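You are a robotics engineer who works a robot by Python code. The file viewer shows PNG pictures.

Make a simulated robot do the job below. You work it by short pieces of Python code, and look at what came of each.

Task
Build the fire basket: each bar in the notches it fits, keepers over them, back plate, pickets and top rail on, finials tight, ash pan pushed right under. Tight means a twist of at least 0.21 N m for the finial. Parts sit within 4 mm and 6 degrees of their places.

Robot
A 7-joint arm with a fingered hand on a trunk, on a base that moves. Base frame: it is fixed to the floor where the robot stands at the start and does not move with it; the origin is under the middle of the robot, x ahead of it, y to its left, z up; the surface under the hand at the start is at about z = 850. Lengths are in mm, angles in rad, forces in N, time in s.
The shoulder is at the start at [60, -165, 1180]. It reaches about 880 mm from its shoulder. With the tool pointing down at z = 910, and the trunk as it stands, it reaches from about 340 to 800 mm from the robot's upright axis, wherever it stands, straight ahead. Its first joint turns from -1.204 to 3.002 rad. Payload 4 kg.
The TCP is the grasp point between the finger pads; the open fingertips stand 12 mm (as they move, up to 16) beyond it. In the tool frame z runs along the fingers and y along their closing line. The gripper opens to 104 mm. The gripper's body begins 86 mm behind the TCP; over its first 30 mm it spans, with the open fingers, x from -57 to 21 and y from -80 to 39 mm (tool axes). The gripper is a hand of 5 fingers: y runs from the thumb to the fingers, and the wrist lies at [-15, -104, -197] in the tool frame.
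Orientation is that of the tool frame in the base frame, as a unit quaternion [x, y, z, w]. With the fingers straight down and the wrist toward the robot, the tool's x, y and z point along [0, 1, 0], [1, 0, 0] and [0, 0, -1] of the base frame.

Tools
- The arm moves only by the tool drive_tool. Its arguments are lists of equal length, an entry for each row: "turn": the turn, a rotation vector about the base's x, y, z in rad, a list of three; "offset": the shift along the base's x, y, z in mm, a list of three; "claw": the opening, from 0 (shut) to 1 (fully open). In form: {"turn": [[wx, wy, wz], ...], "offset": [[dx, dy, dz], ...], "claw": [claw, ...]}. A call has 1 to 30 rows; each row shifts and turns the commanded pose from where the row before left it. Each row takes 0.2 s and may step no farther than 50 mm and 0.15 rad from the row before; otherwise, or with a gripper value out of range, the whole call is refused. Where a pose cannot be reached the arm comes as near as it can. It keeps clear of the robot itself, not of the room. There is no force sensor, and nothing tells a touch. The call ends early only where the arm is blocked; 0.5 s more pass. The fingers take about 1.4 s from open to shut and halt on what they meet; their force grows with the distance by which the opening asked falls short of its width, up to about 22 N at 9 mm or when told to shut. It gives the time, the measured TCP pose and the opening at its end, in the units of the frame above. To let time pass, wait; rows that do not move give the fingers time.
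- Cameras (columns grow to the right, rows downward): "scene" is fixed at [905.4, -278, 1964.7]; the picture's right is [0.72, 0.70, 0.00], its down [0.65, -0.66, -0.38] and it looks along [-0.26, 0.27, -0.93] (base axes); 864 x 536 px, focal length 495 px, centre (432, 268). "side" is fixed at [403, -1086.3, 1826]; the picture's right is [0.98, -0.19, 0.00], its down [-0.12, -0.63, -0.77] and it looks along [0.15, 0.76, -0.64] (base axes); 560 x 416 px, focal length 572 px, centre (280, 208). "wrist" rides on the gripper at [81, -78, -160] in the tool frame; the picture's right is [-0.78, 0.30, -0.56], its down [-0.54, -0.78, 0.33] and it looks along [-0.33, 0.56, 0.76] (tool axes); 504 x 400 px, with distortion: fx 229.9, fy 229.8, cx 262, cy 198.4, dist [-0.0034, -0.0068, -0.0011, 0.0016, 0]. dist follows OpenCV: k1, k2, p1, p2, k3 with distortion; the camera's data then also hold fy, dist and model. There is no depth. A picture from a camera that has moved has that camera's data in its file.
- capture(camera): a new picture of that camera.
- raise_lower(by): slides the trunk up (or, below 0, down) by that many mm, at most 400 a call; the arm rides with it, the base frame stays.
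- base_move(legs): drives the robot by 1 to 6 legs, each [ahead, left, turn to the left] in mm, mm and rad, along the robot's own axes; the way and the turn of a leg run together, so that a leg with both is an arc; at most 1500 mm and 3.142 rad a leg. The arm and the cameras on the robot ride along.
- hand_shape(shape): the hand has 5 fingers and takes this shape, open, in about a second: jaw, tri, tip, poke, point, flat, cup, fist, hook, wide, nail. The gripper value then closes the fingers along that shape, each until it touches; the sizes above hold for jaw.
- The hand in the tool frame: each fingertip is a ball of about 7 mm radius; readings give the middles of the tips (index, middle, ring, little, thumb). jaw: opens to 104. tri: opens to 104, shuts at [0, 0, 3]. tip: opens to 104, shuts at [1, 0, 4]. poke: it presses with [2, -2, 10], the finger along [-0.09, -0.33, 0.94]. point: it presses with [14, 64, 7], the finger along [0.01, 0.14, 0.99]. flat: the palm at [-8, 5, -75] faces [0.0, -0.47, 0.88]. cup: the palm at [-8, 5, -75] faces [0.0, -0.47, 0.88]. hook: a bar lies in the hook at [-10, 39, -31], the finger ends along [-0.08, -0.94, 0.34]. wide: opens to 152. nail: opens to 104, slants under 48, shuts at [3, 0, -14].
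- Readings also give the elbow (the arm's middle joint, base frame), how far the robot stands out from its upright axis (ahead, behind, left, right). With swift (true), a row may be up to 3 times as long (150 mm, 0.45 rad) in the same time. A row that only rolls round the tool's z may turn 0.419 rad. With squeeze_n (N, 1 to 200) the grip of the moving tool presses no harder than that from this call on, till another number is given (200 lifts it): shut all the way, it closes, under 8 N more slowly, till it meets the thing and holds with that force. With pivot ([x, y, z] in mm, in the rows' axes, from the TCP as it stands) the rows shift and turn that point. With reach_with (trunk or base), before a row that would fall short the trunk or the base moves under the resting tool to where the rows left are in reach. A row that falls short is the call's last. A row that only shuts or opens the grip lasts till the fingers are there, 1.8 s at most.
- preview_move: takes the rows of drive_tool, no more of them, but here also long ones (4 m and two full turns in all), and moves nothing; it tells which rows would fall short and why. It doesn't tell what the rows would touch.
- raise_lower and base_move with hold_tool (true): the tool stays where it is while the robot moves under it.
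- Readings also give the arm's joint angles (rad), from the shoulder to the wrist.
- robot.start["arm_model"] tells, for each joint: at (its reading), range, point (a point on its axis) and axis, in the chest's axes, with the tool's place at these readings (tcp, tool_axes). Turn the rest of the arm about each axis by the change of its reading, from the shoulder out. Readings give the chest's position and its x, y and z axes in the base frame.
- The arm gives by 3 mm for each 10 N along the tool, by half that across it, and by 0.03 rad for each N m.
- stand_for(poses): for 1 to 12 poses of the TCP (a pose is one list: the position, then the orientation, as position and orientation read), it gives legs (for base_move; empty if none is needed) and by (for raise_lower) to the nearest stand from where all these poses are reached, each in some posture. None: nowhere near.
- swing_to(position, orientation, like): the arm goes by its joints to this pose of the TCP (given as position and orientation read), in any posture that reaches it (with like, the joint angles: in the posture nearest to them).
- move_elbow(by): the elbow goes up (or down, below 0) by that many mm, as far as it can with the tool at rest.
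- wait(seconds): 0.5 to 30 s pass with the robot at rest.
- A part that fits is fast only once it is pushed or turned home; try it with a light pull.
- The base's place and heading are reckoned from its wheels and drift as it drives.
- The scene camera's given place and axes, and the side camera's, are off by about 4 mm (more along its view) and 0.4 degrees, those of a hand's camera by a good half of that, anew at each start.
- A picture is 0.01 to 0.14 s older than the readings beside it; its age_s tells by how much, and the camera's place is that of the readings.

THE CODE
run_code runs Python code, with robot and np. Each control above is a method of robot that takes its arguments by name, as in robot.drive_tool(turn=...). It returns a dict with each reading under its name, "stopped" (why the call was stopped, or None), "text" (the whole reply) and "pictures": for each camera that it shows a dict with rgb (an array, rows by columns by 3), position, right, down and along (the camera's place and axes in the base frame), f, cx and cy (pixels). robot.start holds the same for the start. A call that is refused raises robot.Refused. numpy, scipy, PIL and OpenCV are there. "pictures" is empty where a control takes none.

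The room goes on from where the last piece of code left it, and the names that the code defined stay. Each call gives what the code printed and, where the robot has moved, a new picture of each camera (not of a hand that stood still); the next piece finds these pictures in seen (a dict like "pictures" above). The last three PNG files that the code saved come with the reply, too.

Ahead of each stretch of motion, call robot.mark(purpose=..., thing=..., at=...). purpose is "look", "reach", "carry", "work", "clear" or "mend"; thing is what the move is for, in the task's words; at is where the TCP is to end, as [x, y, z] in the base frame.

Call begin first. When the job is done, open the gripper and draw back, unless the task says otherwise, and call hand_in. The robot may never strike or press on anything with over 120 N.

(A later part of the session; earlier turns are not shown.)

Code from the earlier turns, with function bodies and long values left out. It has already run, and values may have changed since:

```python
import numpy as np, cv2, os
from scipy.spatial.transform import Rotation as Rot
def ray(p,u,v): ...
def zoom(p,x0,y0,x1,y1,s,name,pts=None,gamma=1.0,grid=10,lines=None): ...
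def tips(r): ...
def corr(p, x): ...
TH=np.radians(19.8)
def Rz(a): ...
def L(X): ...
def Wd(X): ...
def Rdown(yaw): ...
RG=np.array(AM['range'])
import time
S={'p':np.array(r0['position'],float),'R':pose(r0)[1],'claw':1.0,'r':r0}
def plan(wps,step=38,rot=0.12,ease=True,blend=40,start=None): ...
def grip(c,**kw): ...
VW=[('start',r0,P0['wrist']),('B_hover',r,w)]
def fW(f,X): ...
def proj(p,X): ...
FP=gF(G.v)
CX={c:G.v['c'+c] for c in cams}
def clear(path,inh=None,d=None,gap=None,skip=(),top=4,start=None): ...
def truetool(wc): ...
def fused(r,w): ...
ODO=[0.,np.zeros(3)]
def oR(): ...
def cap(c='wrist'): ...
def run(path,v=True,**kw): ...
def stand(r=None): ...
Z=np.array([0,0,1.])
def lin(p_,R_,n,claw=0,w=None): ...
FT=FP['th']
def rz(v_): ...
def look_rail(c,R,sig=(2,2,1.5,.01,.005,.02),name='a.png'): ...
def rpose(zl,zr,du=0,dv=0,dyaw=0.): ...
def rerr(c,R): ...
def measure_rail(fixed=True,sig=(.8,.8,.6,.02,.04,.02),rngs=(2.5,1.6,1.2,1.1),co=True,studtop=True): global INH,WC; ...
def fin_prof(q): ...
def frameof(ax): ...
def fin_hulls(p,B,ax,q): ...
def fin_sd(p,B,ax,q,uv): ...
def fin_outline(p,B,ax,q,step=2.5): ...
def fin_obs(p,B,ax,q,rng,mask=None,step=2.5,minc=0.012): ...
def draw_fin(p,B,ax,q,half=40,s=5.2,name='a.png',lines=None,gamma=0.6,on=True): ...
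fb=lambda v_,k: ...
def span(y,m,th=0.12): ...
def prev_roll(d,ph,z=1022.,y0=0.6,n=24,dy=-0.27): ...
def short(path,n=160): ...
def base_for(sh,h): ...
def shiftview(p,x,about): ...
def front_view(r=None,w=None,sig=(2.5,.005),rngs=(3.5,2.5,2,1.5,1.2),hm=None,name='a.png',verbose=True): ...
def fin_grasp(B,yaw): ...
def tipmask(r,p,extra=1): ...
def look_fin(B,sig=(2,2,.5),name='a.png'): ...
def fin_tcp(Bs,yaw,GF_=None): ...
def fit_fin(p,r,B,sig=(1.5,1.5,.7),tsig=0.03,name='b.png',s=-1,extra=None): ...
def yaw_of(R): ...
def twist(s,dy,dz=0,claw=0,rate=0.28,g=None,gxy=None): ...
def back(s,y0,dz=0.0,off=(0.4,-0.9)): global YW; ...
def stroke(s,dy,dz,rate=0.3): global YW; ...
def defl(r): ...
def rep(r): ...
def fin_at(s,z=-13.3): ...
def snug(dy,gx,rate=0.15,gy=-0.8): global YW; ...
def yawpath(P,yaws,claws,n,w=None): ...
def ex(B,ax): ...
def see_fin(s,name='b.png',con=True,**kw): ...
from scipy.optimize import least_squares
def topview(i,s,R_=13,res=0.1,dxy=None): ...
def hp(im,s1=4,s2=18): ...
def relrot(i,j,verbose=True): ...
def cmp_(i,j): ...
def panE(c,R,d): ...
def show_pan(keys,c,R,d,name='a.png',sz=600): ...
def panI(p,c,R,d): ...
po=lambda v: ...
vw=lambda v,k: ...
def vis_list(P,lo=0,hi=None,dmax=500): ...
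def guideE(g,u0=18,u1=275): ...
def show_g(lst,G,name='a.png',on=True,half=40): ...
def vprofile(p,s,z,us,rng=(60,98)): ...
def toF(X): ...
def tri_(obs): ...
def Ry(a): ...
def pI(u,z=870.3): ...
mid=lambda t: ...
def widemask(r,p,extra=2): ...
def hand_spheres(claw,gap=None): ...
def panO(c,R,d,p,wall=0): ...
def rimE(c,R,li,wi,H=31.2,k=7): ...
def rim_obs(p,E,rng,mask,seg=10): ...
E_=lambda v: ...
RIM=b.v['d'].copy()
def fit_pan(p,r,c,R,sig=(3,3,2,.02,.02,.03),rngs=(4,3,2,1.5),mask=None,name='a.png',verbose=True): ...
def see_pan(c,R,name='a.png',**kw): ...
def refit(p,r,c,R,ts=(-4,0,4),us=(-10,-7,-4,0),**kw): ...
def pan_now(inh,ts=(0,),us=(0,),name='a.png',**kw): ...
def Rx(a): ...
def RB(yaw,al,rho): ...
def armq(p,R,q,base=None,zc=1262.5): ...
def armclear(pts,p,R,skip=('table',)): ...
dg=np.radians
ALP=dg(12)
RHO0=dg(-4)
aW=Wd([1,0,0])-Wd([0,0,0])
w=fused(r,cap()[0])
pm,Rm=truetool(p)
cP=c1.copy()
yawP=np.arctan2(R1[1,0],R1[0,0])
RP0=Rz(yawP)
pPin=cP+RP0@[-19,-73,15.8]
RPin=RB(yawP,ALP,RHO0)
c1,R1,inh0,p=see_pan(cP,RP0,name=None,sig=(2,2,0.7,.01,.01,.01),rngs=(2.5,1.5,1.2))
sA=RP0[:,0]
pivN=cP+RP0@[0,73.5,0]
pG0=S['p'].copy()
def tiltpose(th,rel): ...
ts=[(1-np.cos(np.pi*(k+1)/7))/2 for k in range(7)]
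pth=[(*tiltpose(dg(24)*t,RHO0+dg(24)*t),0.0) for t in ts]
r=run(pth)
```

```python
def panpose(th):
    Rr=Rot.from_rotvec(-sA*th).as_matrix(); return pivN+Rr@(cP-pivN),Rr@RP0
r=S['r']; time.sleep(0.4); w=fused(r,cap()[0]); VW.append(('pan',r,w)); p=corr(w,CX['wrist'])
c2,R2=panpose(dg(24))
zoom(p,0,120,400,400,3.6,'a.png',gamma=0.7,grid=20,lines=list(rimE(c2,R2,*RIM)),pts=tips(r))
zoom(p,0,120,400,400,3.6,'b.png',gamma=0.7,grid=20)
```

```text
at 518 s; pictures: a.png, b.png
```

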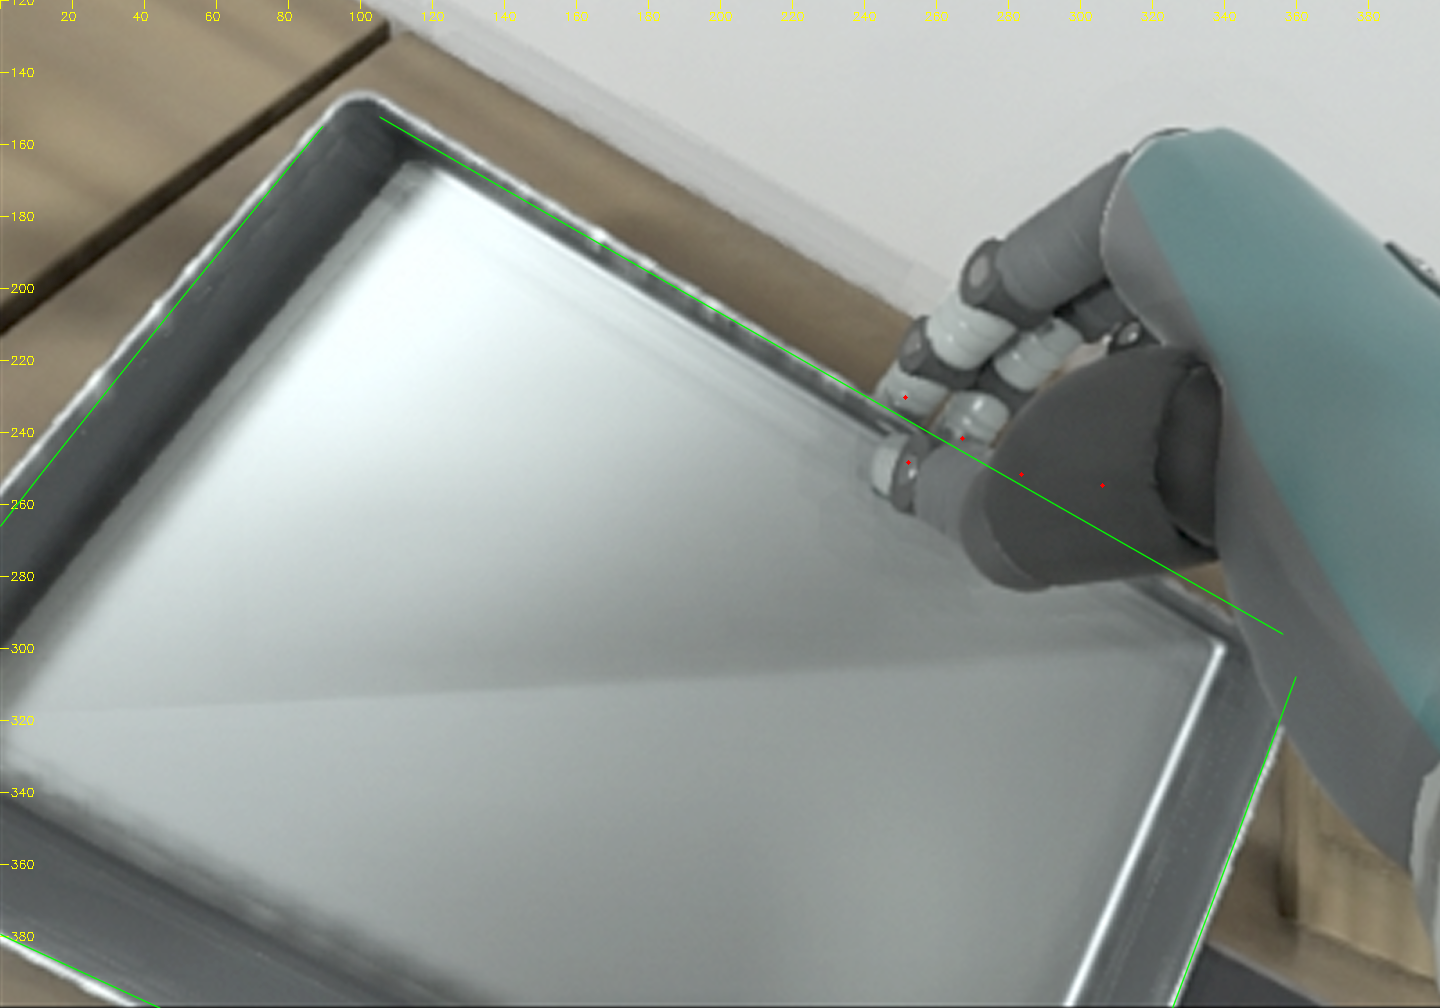

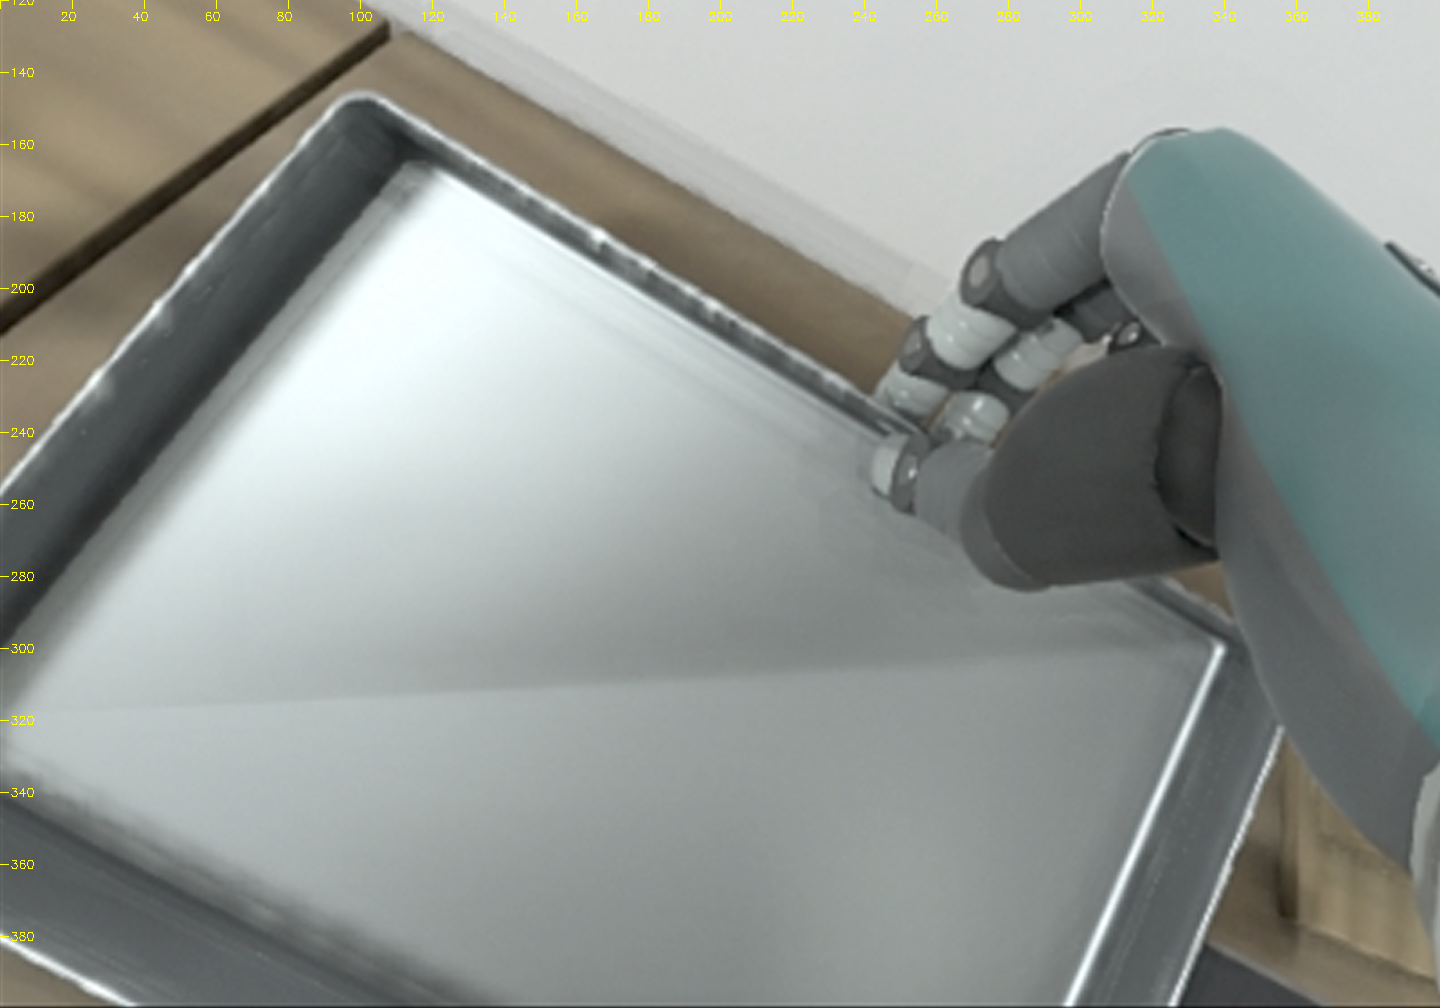

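```python
from scipy.ndimage import map_coordinates, gaussian_filter
def pinchmask(r,p):
    m=np.zeros(p['rgb'].shape[:2],np.uint8)
    cv2.fillPoly(m,[np.array([[238,232],[250,205],[272,184],[312,156],[340,150],[504,228],[504,400],[392,400],[386,362],[355,328],[341,298],[336,280],[285,290],[262,272],[238,260]])],1)
    return m>0
def ridge_obs(p,E,rng,mask,step=6):
    g=p['rgb'].astype(float).mean(2); O=[]; H,W=g.shape
    for j,(a,b) in enumerate(E):
        n=int(np.linalg.norm(b-a)/step)
        X=np.linspace(a,b,n); ok=(X-p['position'])@p['along']>40
        q=proj(p,X)
        for k in range(n-1):
            if not(ok[k] and ok[k+1]): continue
            m=(q[k]+q[k+1])/2; d=q[k+1]-q[k]; ln=np.linalg.norm(d); d/=ln; nr=np.array([-d[1],d[0]])
            if not(3<m[0]<W-4 and 3<m[1]<H-4) or mask[int(m[1]),int(m[0])]: continue
            o=np.arange(-rng-3,rng+3.01,0.25); s_=np.linspace(-ln/2,ln/2,7)
            P=m+o[:,None,None]*nr+s_[None,:,None]*d; pr=map_coordinates(g,[P[...,1],P[...,0]],order=1,mode='nearest').mean(1)
            sc=pr[10:-10]-np.maximum(pr[:-20],pr[20:])*0.7-np.minimum(pr[:-20],pr[20:])*0.3; i=np.argmax(sc)
            if sc[i]>8 and 0<i<len(sc)-1:
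                seg=np.maximum(pr[i+10-8:i+10+9]-max(pr[i+10-8],pr[i+10+8]),0); oo=o[i+10-8:i+10+9]
                if seg.sum()>0: O.append((j,*(m+nr*(seg@oo)/seg.sum())))
    return np.array(O).reshape(-1,3)
def line_res(p,E,O):
    out=[]
    for j,x,y in O:
        a,b=E[int(j)]; n=np.cross(a-p['position'],b-p['position']); n/=np.linalg.norm(n); out.append(n@ray(p,x,y)[1]/np.linalg.norm(ray(p,x,y)[1])*230)
    return np.array(out)
def rfit(p,r,c,R,picks=None,rngs=(4,2.5,1.5),sig=(8,8,8,.15,.15,.15),mask=None,name='a.png',box=(0,100,400,400,3.4)):
    mask=pinchmask(r,p) if mask is None else mask; x=np.zeros(6); po=lambda x:(c+R@x[:3],R@Rot.from_rotvec(x[3:]).as_matrix()); E=lambda x:rimE(*po(x),119,72.8,H=31.0,k=9)
    for rng in (([None] if picks is not None else [])+list(rngs)):
        O=np.array(picks,float) if rng is None else ridge_obs(p,E(x),rng,mask)
        sol=least_squares(lambda x:np.r_[line_res(p,E(x),O)/0.4,x/sig],x,loss='soft_l1',x_scale=sig); x=sol.x
    e=line_res(p,E(x),O); sd=np.sqrt(np.diag(np.linalg.inv(sol.jac.T@sol.jac))); c1,R1=po(x)
    print('   n',[int((O[:,0]==j).sum()) for j in range(4)],'med',np.median(np.abs(e)).round(2),'sd',sd[:3].round(1),(sd[3:]*1000).round(0))
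    if name: zoom(p,*box,name,gamma=0.7,grid=20,lines=list(E(x)),pts=tips(r))
    return c1,R1
def pan_report(p,r,c1,R1):
    pm,Rm=truetool(p); inh=(Rm.T@(c1-pm),Rm.T@R1); Rr=Rdown(-np.pi/2).T@inh[1].T
    yz=Rot.from_matrix(Rr).as_euler('ZYX',degrees=True)
    cor=np.array([[s*120,t*74,0] for s in(1,-1) for t in (1,-1)])@R1.T+c1
    print('   tcp in pan',(R1.T@(pm-c1)).round(1),'hand in pan yaw,al,rho',yz.round(1),'| pan yaw,pitch,roll',(Rot.from_matrix(R1).as_euler('ZYX',degrees=True)).round(1),'corner z',(cor[:,2]-850.3).round(1))
    print('   tips in pan',((pm+np.array(r['fingertips'])@Rm.T-c1)@R1).round(1).tolist()); return inh
k_=3.6
picks=[(0,20/k_,120+465/k_),(0,310/k_,120+122/k_),(3,400/k_,120+110/k_),(3,850/k_,120+388/k_),(3,1200/k_,120+602/k_),(2,1275/k_,120+750/k_),(2,1180/k_,120+1000/k_),(1,10/k_,120+942/k_),(1,120/k_,120+1000/k_)]
c1,R1=rfit(p,r,c2,R2,picks=picks); inh=pan_report(p,r,c1,R1); print(np.degrees(yawP))
```

```text
n [12, 2, 8, 20] med 0.04 sd [0.4 0.2 0.2] [8. 8. 1.]
   tcp in pan [-18.3 -75.9  15.1] hand in pan yaw,al,rho [-1.9 12.2 19.2] | pan yaw,pitch,roll [107.9  -0.5 -23.5] corner z [ 1.4 60.5 -0.8 58.3]
   tips in pan [[-9.1, -79.9, 12.2], [-26.9, -79.3, 8.0], [-44.4, -79.3, 8.4], [-61.0, -86.2, 16.6], [-16.9, -67.1, 14.6]]
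109.5306434201982
at 518 s; pictures: a.png
```

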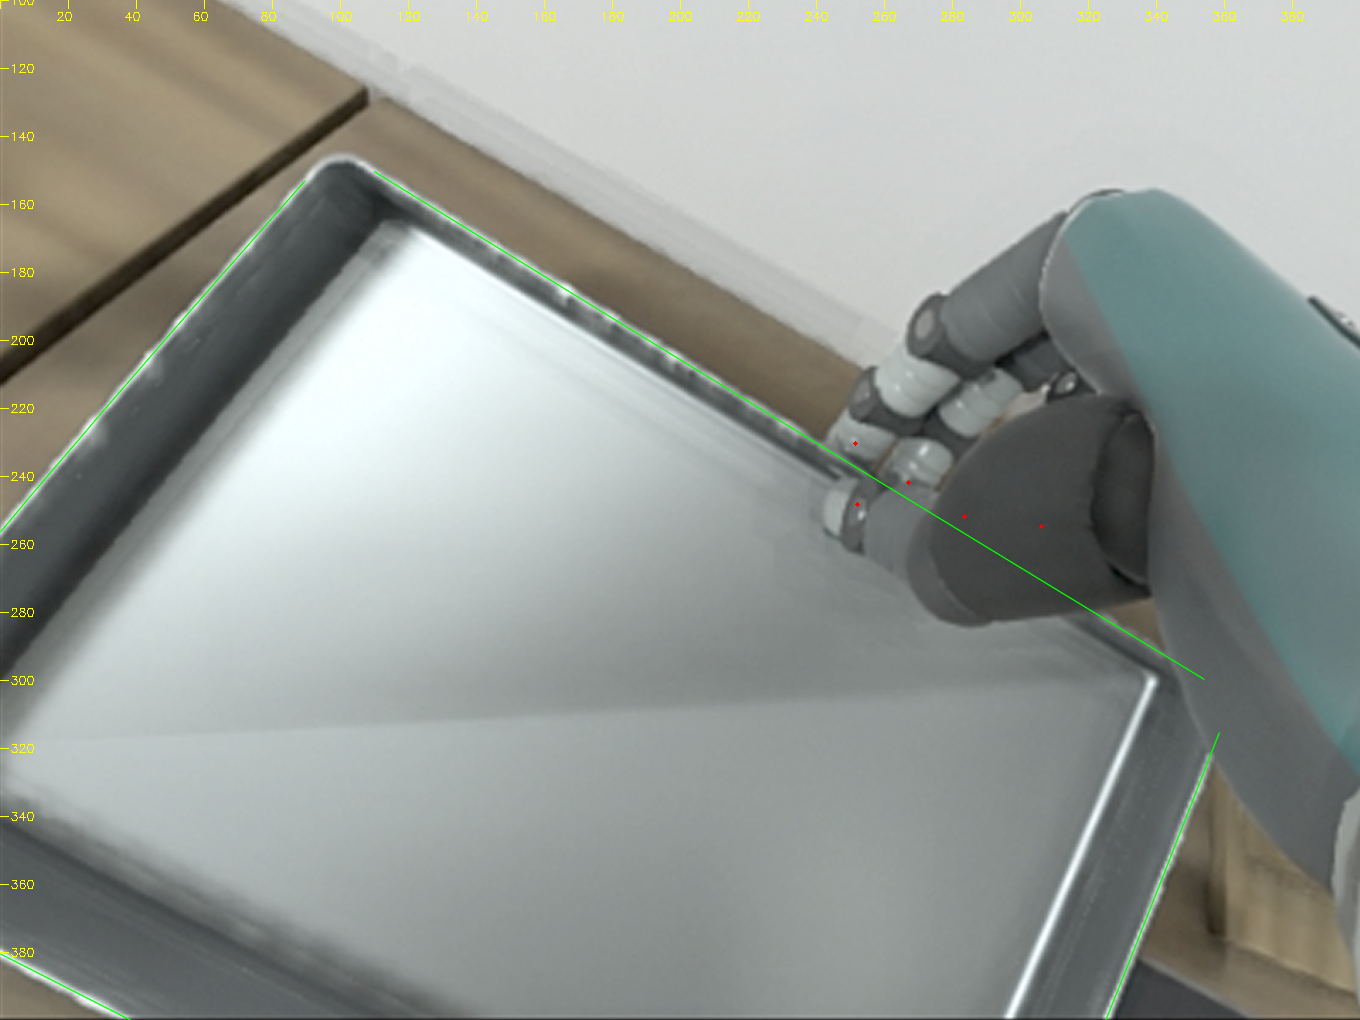

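```python
ts=[(1-np.cos(np.pi*(k+1)/6))/2 for k in range(6)]
pth=[(*tiltpose(dg(24+22*t),RHO0+dg(24+22*t)),0.0) for t in ts]
r=run(pth); rep(r); print(r['fingertips'])
time.sleep(0.4); w=fused(r,cap()[0]); VW.append(('pan',r,w)); p=corr(w,CX['wrist'])
Rr=Rot.from_rotvec(-sA*dg(22)).as_matrix(); c2,R2=pivN+Rr@(c1-pivN),Rr@R1
zoom(p,0,60,400,400,3.4,'b.png',gamma=0.7,grid=20,lines=list(rimE(c2,R2,119,72.8)),pts=tips(r))
```

```text
t=519.5 pos [848.9 237.4 966.8] err [ 0.8 -0.2  0.1] rot err [ 4.6 -1.5  0.5] gap 0.1 q [ 1.74  1.17 -2.16  1.41 -2.23  0.82 -1.57] 
   tips [[8.3, 5.6, 3.0], [-10.0, 4.6, 3.7]] [2.6, -9.2, 3.0] defl -3.45 err tool [-0.5  0.6 -0.2]
[[8.3, 5.6, 3.0], [-10.0, 4.6, 3.7], [-27.0, 2.7, 0.1], [-41.7, 4.9, -13.0], [2.6, -9.2, 3.0]]
at 519 s; pictures: scene, wrist, side, b.png
```

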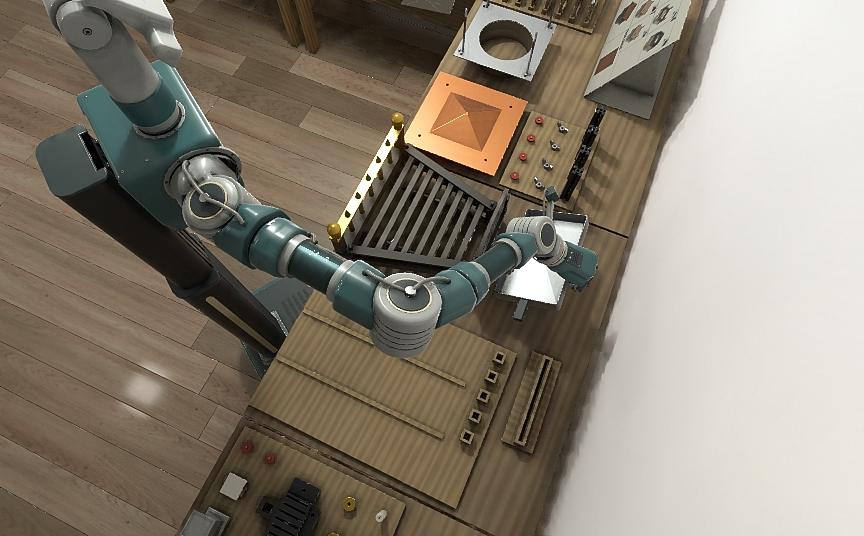

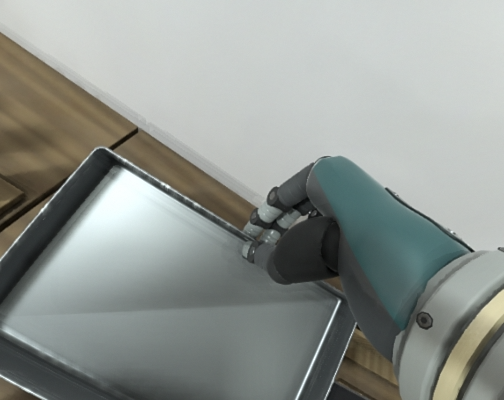

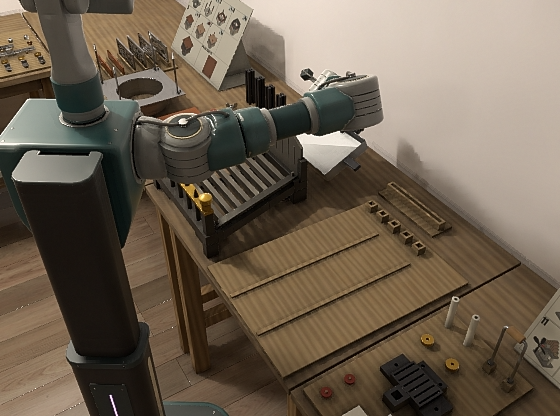

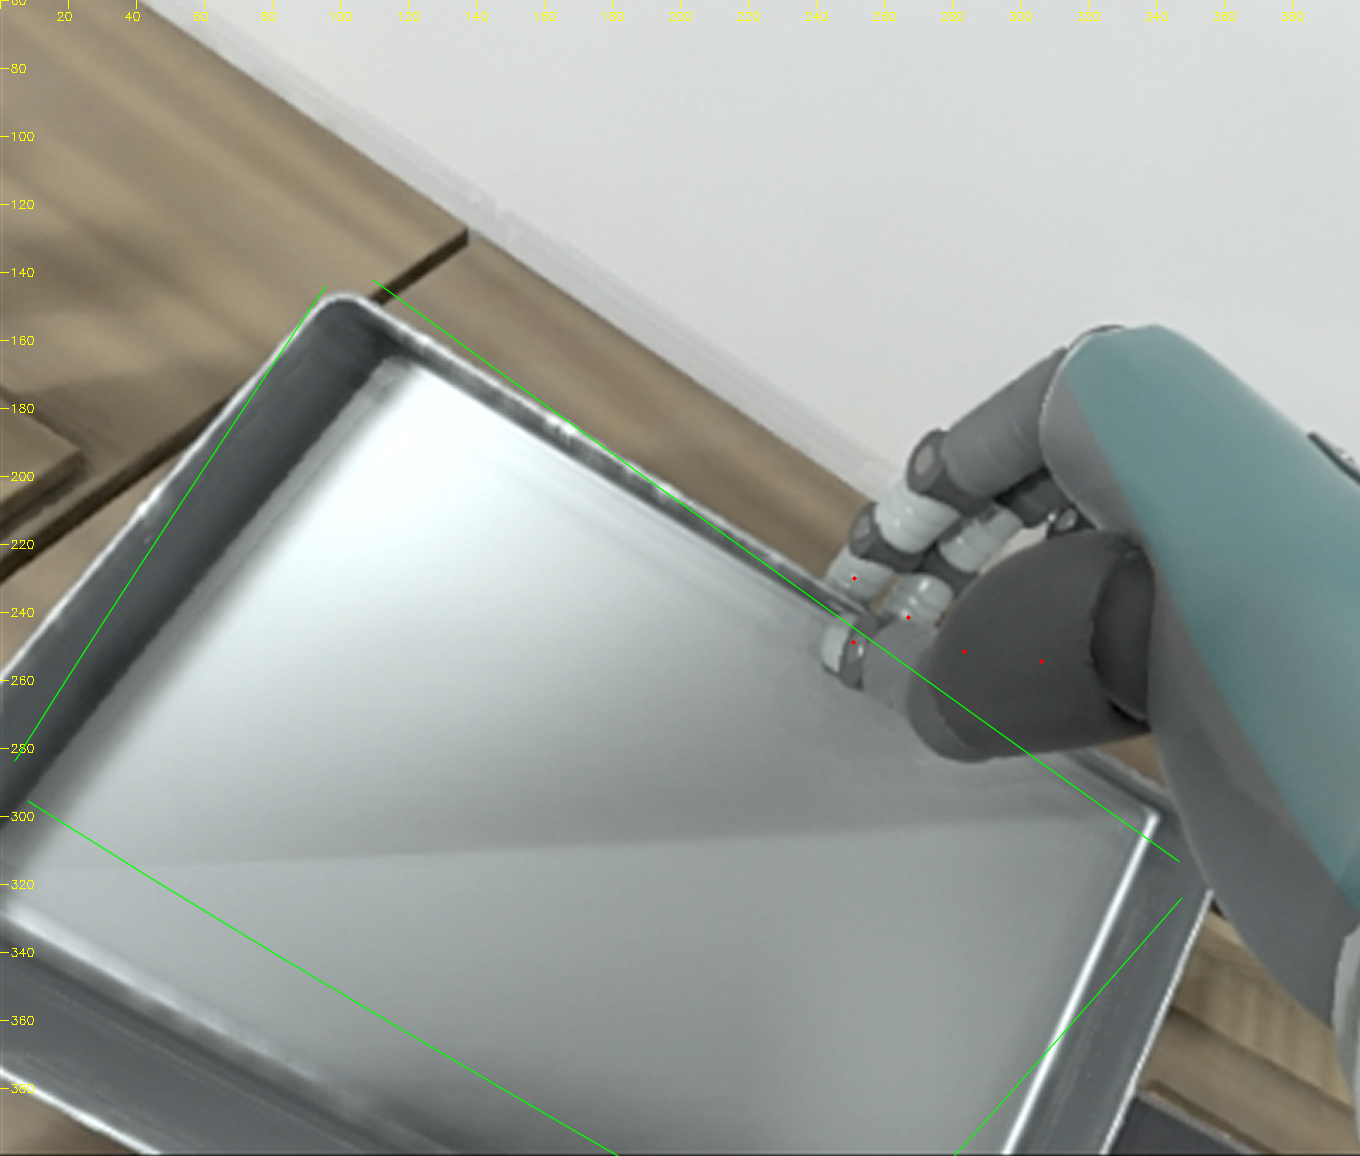

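```python
def look_pan(inh,name='a.png',**kw):
    r=S['r']; w=fused(r,cap()[0]); VW.append(('pan',r,w)); p=corr(w,CX['wrist']); pm,Rm=truetool(p)
    c1,R1=rfit(p,r,pm+Rm@inh[0],Rm@inh[1],name=name,**kw); return c1,R1,pan_report(p,r,c1,R1),p
pm,Rm=truetool(p); c1,R1=rfit(p,r,pm+Rm@inh[0],Rm@inh[1],name=None); inh=pan_report(p,r,c1,R1)
time.sleep(1.5)
c1,R1,inh,p=look_pan(inh); print(cap()[1].get('clock'))
```

```text
n [13, 4, 9, 20] med 0.03 sd [0.4 0.2 0.1] [7. 7. 1.]
   tcp in pan [-18.6 -76.   15.2] hand in pan yaw,al,rho [-1.9 12.9 20.1] | pan yaw,pitch,roll [111.2   2.5 -24.8] corner z [ 32.8  94.7  43.3 105.2]
   tips in pan [[-9.3, -79.9, 12.5], [-27.1, -79.3, 8.1], [-44.6, -79.3, 8.2], [-61.3, -86.4, 16.2], [-16.4, -66.2, 16.2]]
   n [13, 4, 9, 20] med 0.03 sd [0.4 0.2 0.1] [7. 7. 1.]
   tcp in pan [-18.6 -76.   15.2] hand in pan yaw,al,rho [-1.9 12.9 20.1] | pan yaw,pitch,roll [111.2   2.5 -24.8] corner z [ 32.8  94.7  43.3 105.2]
   tips in pan [[-9.3, -79.9, 12.5], [-27.1, -79.3, 8.1], [-44.6, -79.3, 8.2], [-61.3, -86.4, 16.2], [-16.4, -66.2, 16.1]]
None
at 519 s; pictures: a.png
```

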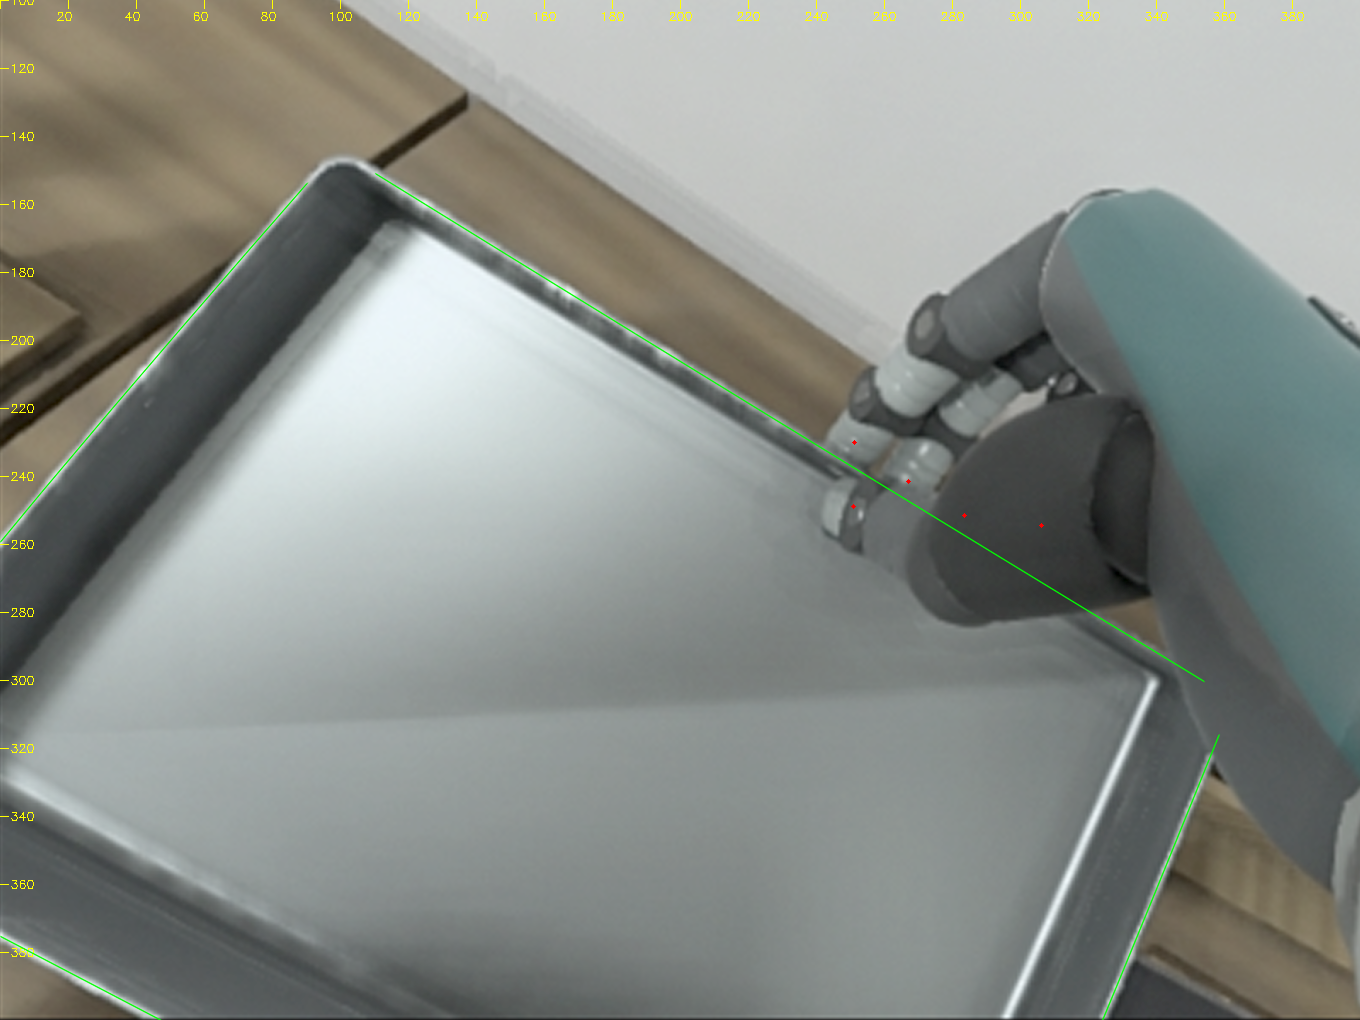

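```python
def hand_for(c,R,inh):
    Rh=R@inh[1].T; return c-Rh@inh[0],Rh
Rl=Rz(yawP)@inh[1].T
pth=lin(S['p']-aW*8+Z*6,Rl,8,claw=0.0); print(short(pth))
PD=np.array([300,148,31.2]); inhB=lambda inh:(inh[0]+inh[1]@[-25,0,15.6],inh[1])
clear(pth,inhB(inh),PD,gap=2,skip=('pan',))
r=run(pth); rep(r); print(r['fingertips'])
time.sleep(0.4); c1,R1,inh,p=look_pan(inh)
```

```text
None
clear: held-bpostR 27.8@7, held-bpostL 31.6@6, held-pplate 33.3@7, held-table 34.7@0 of 8
t=521.4 pos [842.6 236.4 974.3] err [2.  1.5 1.6] rot err [ 5.9 -3.2  5.4] gap 0.1 q [ 1.68  1.1  -2.02  1.06 -1.48  0.93 -2.15] 
   tips [[6.3, 5.1, 3.1], [-10.0, 4.6, 3.7]] [2.4, -9.0, 2.1] defl -4.25 err tool [ 1.   1.8 -2.2]
[[6.3, 5.1, 3.1], [-10.0, 4.6, 3.7], [-27.9, 2.8, -0.3], [-41.7, 4.9, -13.0], [2.4, -9.0, 2.1]]
   n [13, 6, 8, 20] med 0.04 sd [0.4 0.2 0.1] [7. 8. 1.]
   tcp in pan [-18.2 -76.1  15.1] hand in pan yaw,al,rho [-3.1 13.8 21. ] | pan yaw,pitch,roll [108.3   0.6  -1.3] corner z [103.1 106.5 105.7 109. ]
   tips in pan [[-10.8, -79.4, 12.0], [-26.5, -79.5, 7.8], [-45.0, -80.3, 7.7], [-60.6, -87.7, 15.2], [-16.7, -66.9, 16.9]]
at 521 s; pictures: scene, wrist, side, a.png
```

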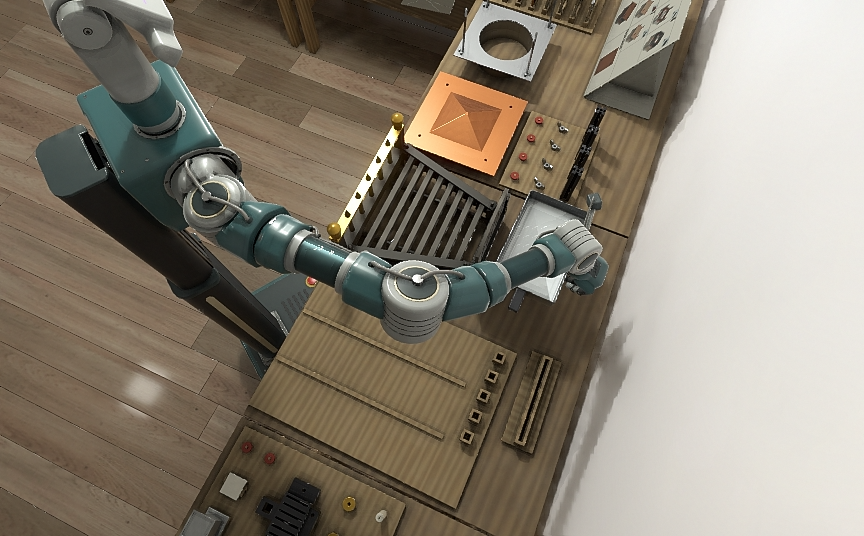

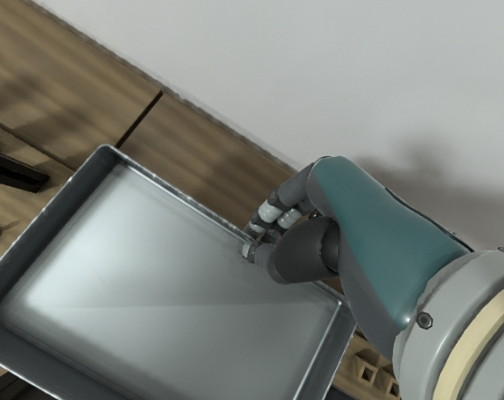

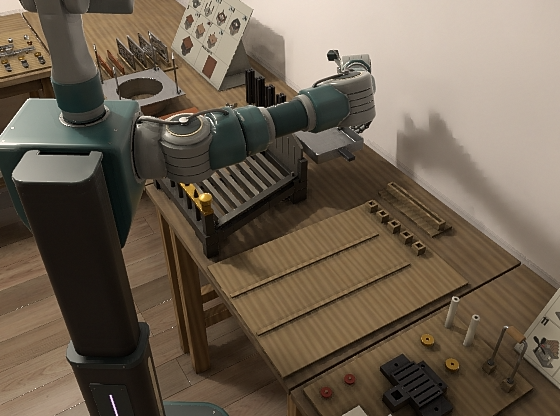

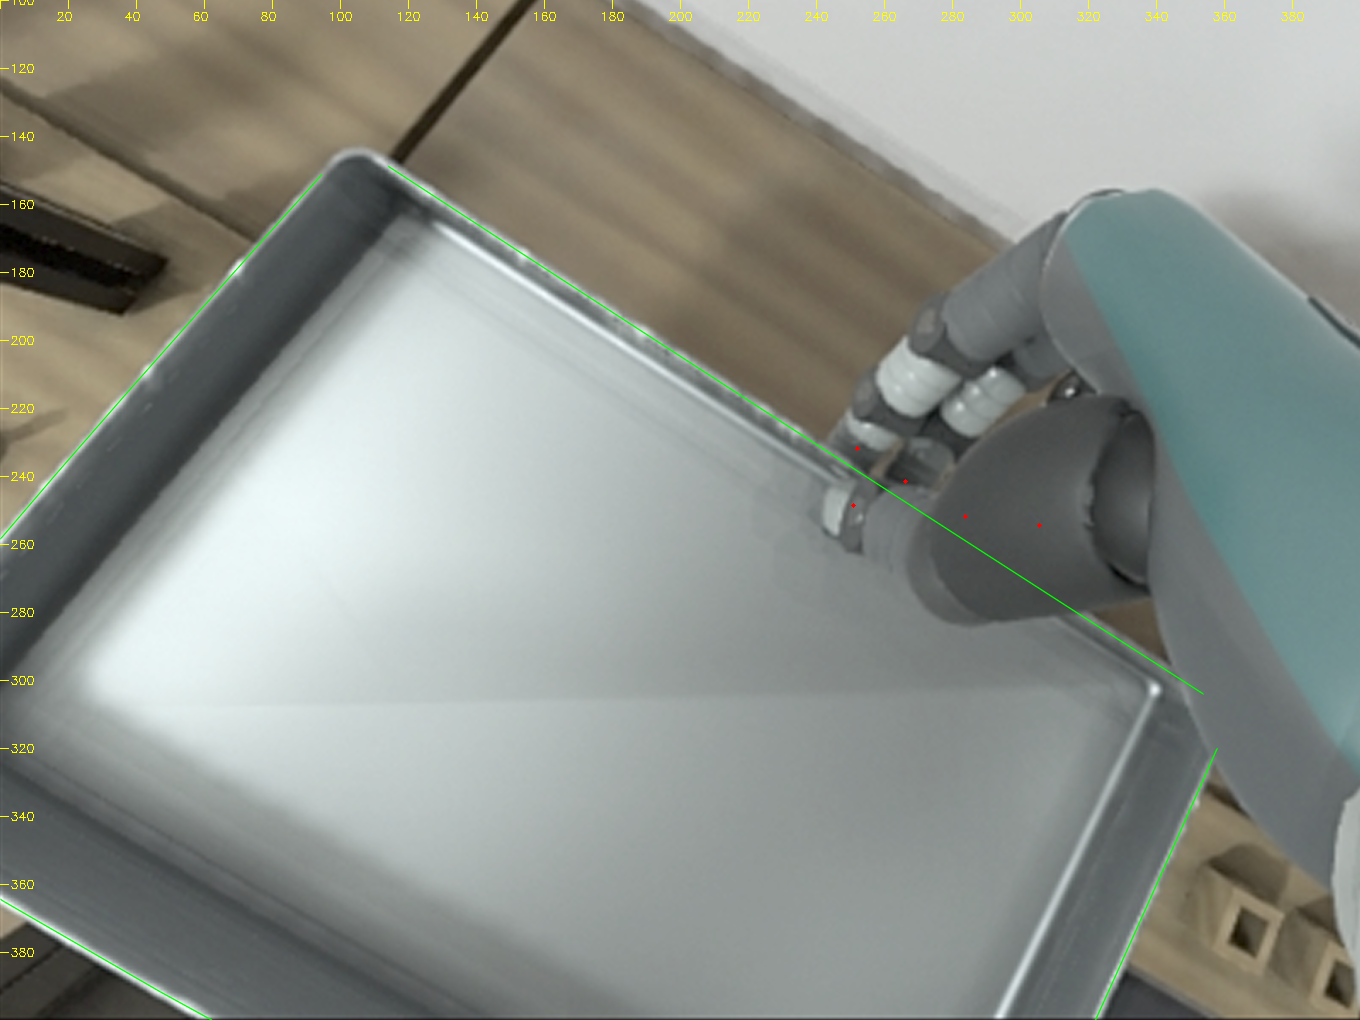

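```python
print(inh[0],stand())
def panW(u,v,z,yaw=0,pitch=0,roll=0): return fW(FP,[u,v,z]),Rz(FT+yaw)@Ry(pitch)@Rx(roll)
def track(poses,q,base,zc=1262.5,v=False):
    out=[]
    for p_,R_ in poses:
        q,ep,er,pts=armq(p_,R_,q,base,zc); out.append((min(np.minimum(q-RG[:,0],RG[:,1]-q)),ep+er*300,np.linalg.norm(pts[5]-pts[1])))
        if v: print('  ',L(p_).round(),q.round(2),round(ep,1),round(out[-1][2]))
    return q,np.array(out)
def interp(a,b,n):
    rv=Rot.from_matrix(b[1]@a[1].T).as_rotvec(); return [(a[0]+(b[0]-a[0])*t,Rot.from_rotvec(rv*t).as_matrix()@a[1]) for t in np.linspace(0,1,n+1)[1:]]
def rebase(pose_,b_from,b_to):
    Rd=Rz(b_to[2]-b_from[2]); return Wd([b_to[0],b_to[1],0])+Rd@(pose_[0]-Wd([b_from[0],b_from[1],0])),Rd@pose_[1]
st0=stand(); qn=np.array(S['r']['joint angles'])
hPre=hand_for(*panW(-175,0,1075),inh); hLand=hand_for(*panW(-150,0,853),inh); hIn=hand_for(*panW(-9,0,851),inh)
hP0=(fW(FP,[-195,0,875]),RB(FT,dg(30),dg(15))); hP1=(fW(FP,[-22,0,875]),RB(FT,dg(35),dg(15)))
up=(np.r_[S['p'][:2],hPre[0][2]],S['R']); res=[]
for h in (57.7,45,30,15):
    for a in (-120,-190,-260):
        for b in (-480,-400,-320,-240,-160):
            bs=(a,b,dg(h)+TH); mid=rebase(hPre,bs,st0)
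            q,o1=track(interp((S['p'],S['R']),up,2)+interp(up,mid,5),qn,st0); q,o2=track(interp(hPre,hLand,3)+interp(hLand,hIn,2)+interp(hIn,hP0,2)+interp(hP0,hP1,2),q,bs)
            o=np.r_[o1,o2]; res.append((o[:,0].min()-o[:,1].max(),h,a,b,o1[:,0].min().round(2),o2[:,0].min().round(2),o[:,2].min().round(),o[:,2].max().round()))
for x in sorted(res,key=lambda x:-x[0])[:20]: print(x[1:])
```

```text
[ 18.09760568 -62.82830276  45.58617818] (np.float64(126.23999696401282), np.float64(-317.0802738850191), np.float64(1.3533865107372374))
(15, -260, -240, np.float64(0.38), np.float64(0.38), np.float64(375.0), np.float64(594.0))
(30, -260, -320, np.float64(0.34), np.float64(0.37), np.float64(394.0), np.float64(594.0))
(30, -190, -320, np.float64(0.33), np.float64(0.34), np.float64(352.0), np.float64(594.0))
(15, -260, -160, np.float64(0.32), np.float64(0.34), np.float64(337.0), np.float64(594.0))
(45, -190, -400, np.float64(0.31), np.float64(0.33), np.float64(383.0), np.float64(594.0))
(45, -260, -400, np.float64(0.3), np.float64(0.36), np.float64(419.0), np.float64(605.0))
(45, -190, -480, np.float64(0.34), np.float64(0.3), np.float64(434.0), np.float64(637.0))
(45, -120, -400, np.float64(0.29), np.float64(0.32), np.float64(353.0), np.float64(594.0))
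(57.7, -120, -480, np.float64(0.29), np.float64(0.31), np.float64(396.0), np.float64(594.0))
(30, -260, -240, np.float64(0.28), np.float64(0.36), np.float64(343.0), np.float64(594.0))
(15, -190, -240, np.float64(0.28), np.float64(0.29), np.float64(327.0), np.float64(594.0))
(57.7, -190, -480, np.float64(0.28), np.float64(0.33), np.float64(421.0), np.float64(602.0))
(57.7, -260, -480, np.float64(0.28), np.float64(0.35), np.float64(452.0), np.float64(633.0))
(57.7, -120, -400, np.float64(0.24), np.float64(0.31), np.float64(332.0), np.float64(594.0))
(45, -260, -320, np.float64(0.24), np.float64(0.34), np.float64(357.0), np.float64(594.0))
(45, -190, -320, np.float64(0.24), np.float64(0.27), np.float64(319.0), np.float64(594.0))
(30, -120, -320, np.float64(0.24), np.float64(0.24), np.float64(314.0), np.float64(594.0))
(30, -260, -400, np.float64(0.38), np.float64(0.23), np.float64(434.0), np.float64(647.0))
(57.7, -190, -400, np.float64(0.22), np.float64(0.33), np.float64(353.0), np.float64(594.0))
(57.7, -260, -400, np.float64(0.22), np.float64(0.32), np.float64(386.0), np.float64(594.0))
at 521 s; pictures: none, as the robot has not moved
```

```python
BS=(-215,-320,dg(30)+TH)
sc=corr(cap('scene')[0],CX['scene'])
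ls=[]
for zz in (0,300):
    P_=[Wd([BS[0]+260*np.cos(t),BS[1]+260*np.sin(t),zz]) for t in np.linspace(0,2*np.pi,25)]; ls+=list(zip(P_,P_[1:]))
zoom(sc,0,0,520,536,2,'a.png',gamma=0.8,grid=50,lines=ls)
mid=rebase(hPre,BS,st0); print(L(mid[0]).round())
up=(S['p']+Z*(hPre[0][2]-S['p'][2])+aW*4,S['R'])
pth=plan([(up[0],up[1],0),(mid[0],mid[1],0)],step=26,rot=0.07,blend=28); print(len(pth),short(pth))
clear(pth,inhB(inh),PD,gap=2,skip=('pan',),top=6)
q,o=track([(a,b) for a,b,c in pth],qn,st0,v=True)
```

```text
[ 395.   30. 1090.]
25 None
clear: held-bpostR 25.3@0, held-pplate 30.8@0, hand-pplate 33.0@12, held-bpostL 34.1@0, held-pfinL 41.7@18, hand-wall 51.0@3 of 25
   [871. -64. 986.] [ 1.5   1.1  -1.68  1.01 -1.61  1.05 -2.18] 0.0 597
   [ 872.  -64. 1012.] [ 1.48  1.11 -1.56  1.02 -1.67  1.13 -2.19] 0.0 596
   [ 873.  -64. 1037.] [ 1.51  1.11 -1.52  1.02 -1.69  1.2  -2.2 ] 0.0 595
   [ 873.  -64. 1062.] [ 1.55  1.11 -1.5   1.02 -1.7   1.25 -2.21] 0.0 596
   [ 866.  -62. 1085.] [ 1.6   1.12 -1.5   1.06 -1.72  1.31 -2.16] 0.0 589
   [ 842.  -57. 1090.] [ 1.61  1.16 -1.51  1.2  -1.75  1.34 -2.01] 0.0 568
   [ 817.  -53. 1090.] [ 1.62  1.19 -1.52  1.32 -1.79  1.36 -1.85] 0.0 545
   [ 793.  -48. 1090.] [ 1.62  1.2  -1.52  1.44 -1.82  1.39 -1.71] 0.0 524
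   [ 768.  -43. 1090.] [ 1.63  1.21 -1.53  1.54 -1.84  1.43 -1.57] 0.0 503
   [ 743.  -38. 1090.] [ 1.64  1.21 -1.55  1.62 -1.86  1.46 -1.43] 0.0 483
   [ 719.  -33. 1090.] [ 1.65  1.21 -1.57  1.71 -1.87  1.5  -1.29] 0.0 464
   [ 694.  -28. 1090.] [ 1.68  1.19 -1.59  1.78 -1.87  1.54 -1.15] 0.0 447
   [ 669.  -23. 1090.] [ 1.71  1.17 -1.63  1.84 -1.86  1.57 -1.02] 0.0 431
   [ 645.  -19. 1090.] [ 1.75  1.14 -1.67  1.9  -1.85  1.6  -0.88] 0.0 416
   [ 620.  -14. 1090.] [ 1.79  1.1  -1.72  1.95 -1.83  1.63 -0.74] 0.0 403
   [ 595.   -9. 1090.] [ 1.83  1.05 -1.77  2.   -1.8   1.65 -0.6 ] 0.0 392
   [ 571.   -4. 1090.] [ 1.87  0.99 -1.81  2.03 -1.76  1.66 -0.46] 0.0 383
   [5.46e+02 1.00e+00 1.09e+03] [ 1.91  0.93 -1.85  2.06 -1.71  1.66 -0.32] 0.0 375
   [ 521.    6. 1090.] [ 1.94  0.86 -1.89  2.08 -1.66  1.66 -0.18] 0.0 370
   [ 497.   10. 1090.] [ 1.97  0.78 -1.91  2.09 -1.61  1.65 -0.05] 0.0 367
   [ 472.   15. 1090.] [ 1.99  0.7  -1.93  2.09 -1.55  1.64  0.07] 0.0 366
   [ 447.   20. 1090.] [ 2.01  0.62 -1.94  2.09 -1.49  1.62  0.19] 0.0 367
   [ 423.   25. 1090.] [ 2.02  0.53 -1.95  2.08 -1.44  1.61  0.3 ] 0.0 370
   [ 404.   29. 1090.] [ 2.03  0.47 -1.95  2.06 -1.39  1.6   0.38] 0.0 374
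   [ 395.   30. 1090.] [ 2.04  0.44 -1.95  2.05 -1.37  1.59  0.41] 0.0 376
at 521 s; pictures: scene, wrist, side, a.png
```

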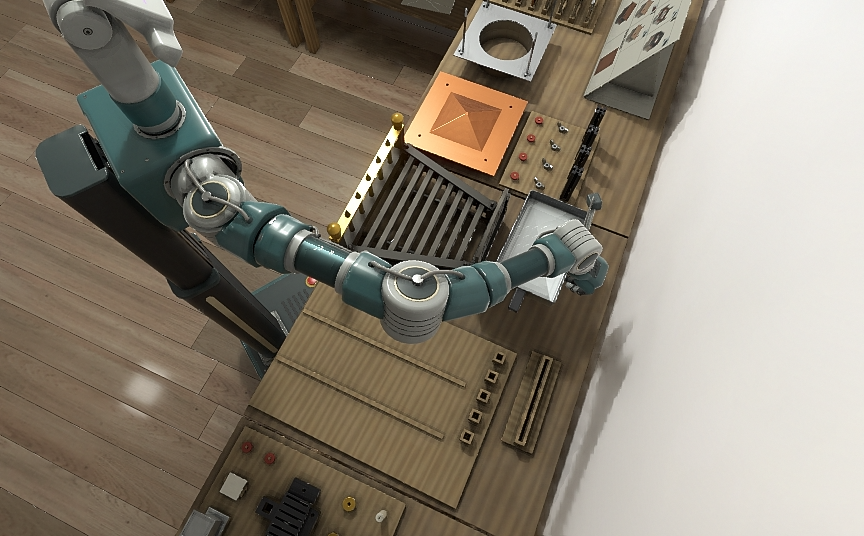

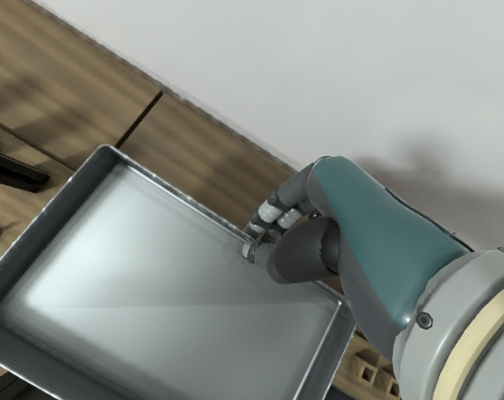

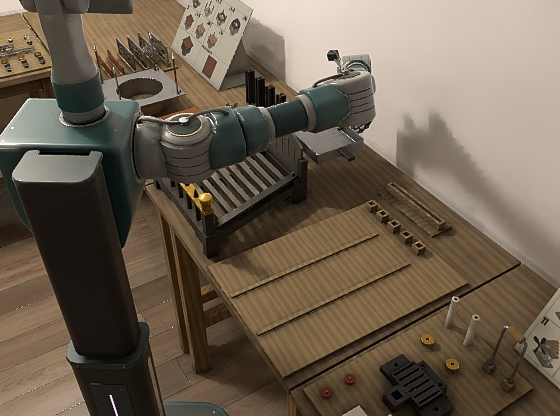

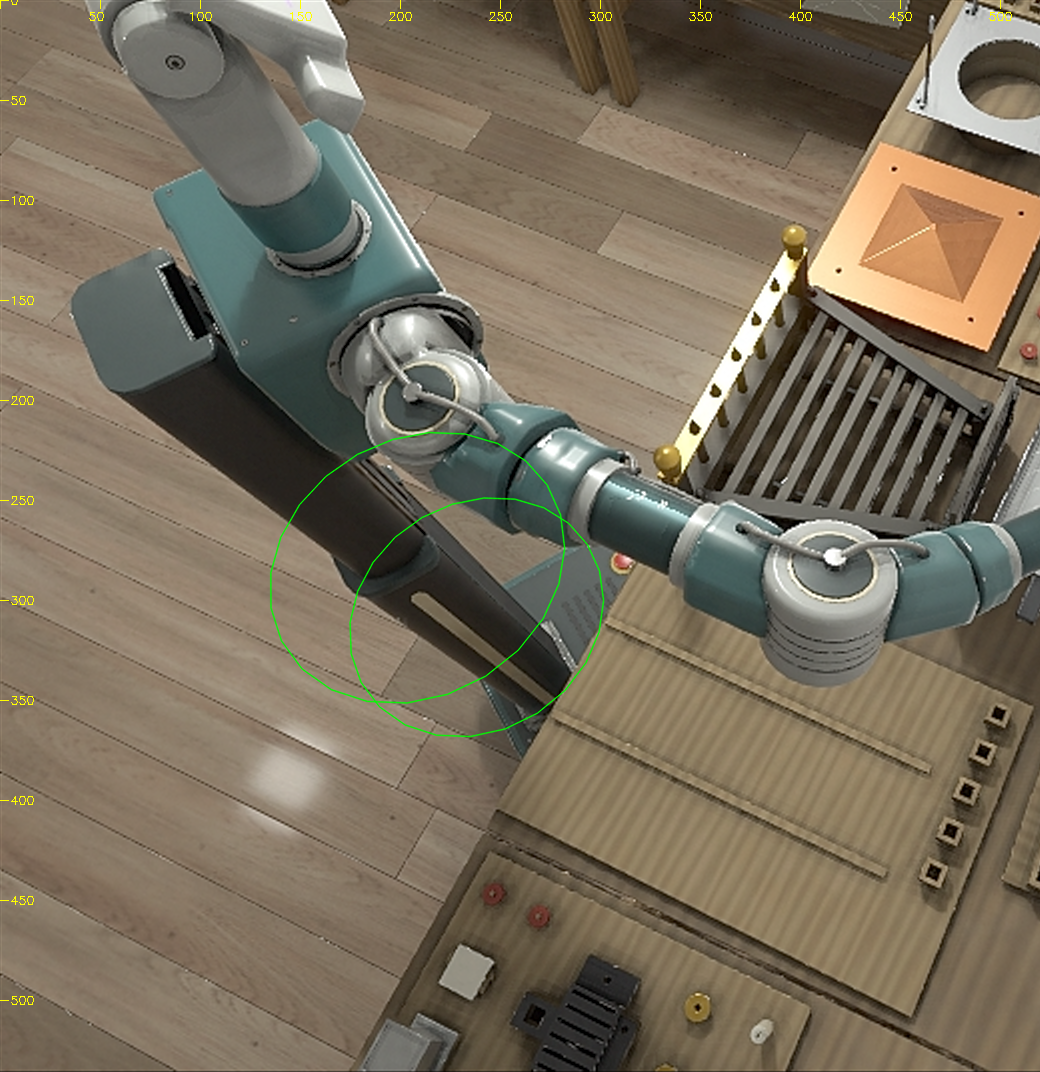

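```python
hPre=hand_for(*panW(-175,0,1082),inh); mid=rebase(hPre,BS,st0)
up=(S['p']+Z*(hPre[0][2]-S['p'][2])+aW*4,S['R'])
r=run(lin(up[0],up[1],8,claw=0.0)); rep(r); print(r['fingertips'],L(r['elbow']).round())
time.sleep(0.4); c1,R1,inh,p=look_pan(inh,name=None)
```

```text
t=524.0 pos [ 845.2  236.7 1095.3] err [ 0.9  0.5 -1.8] rot err [ 5.9 -3.2  5.4] gap 0.1 q [ 1.92  1.1  -2.    1.06 -1.49  1.19 -2.18] 
   tips [[6.3, 5.1, 3.1], [-10.0, 4.6, 3.7]] [2.4, -9.0, 2.1] defl -4.25 err tool [-0.3  1.5  1.3]
[[6.3, 5.1, 3.1], [-10.0, 4.6, 3.7], [-27.9, 2.8, -0.3], [-41.7, 4.9, -13.0], [2.4, -9.0, 2.1]] [ 632. -374. 1312.]
   n [13, 6, 8, 20] med 0.05 sd [0.4 0.2 0.2] [7. 8. 1.]
   tcp in pan [-18.2 -76.1  15.3] hand in pan yaw,al,rho [-3.  14.  21.1] | pan yaw,pitch,roll [108.4   0.8  -1.3] corner z [223.6 227.1 226.9 230.3]
   tips in pan [[-10.8, -79.3, 12.2], [-26.5, -79.5, 7.9], [-44.9, -80.2, 7.8], [-60.7, -87.6, 15.2], [-16.7, -66.8, 17.1]]
at 524 s; pictures: scene, wrist, side
```

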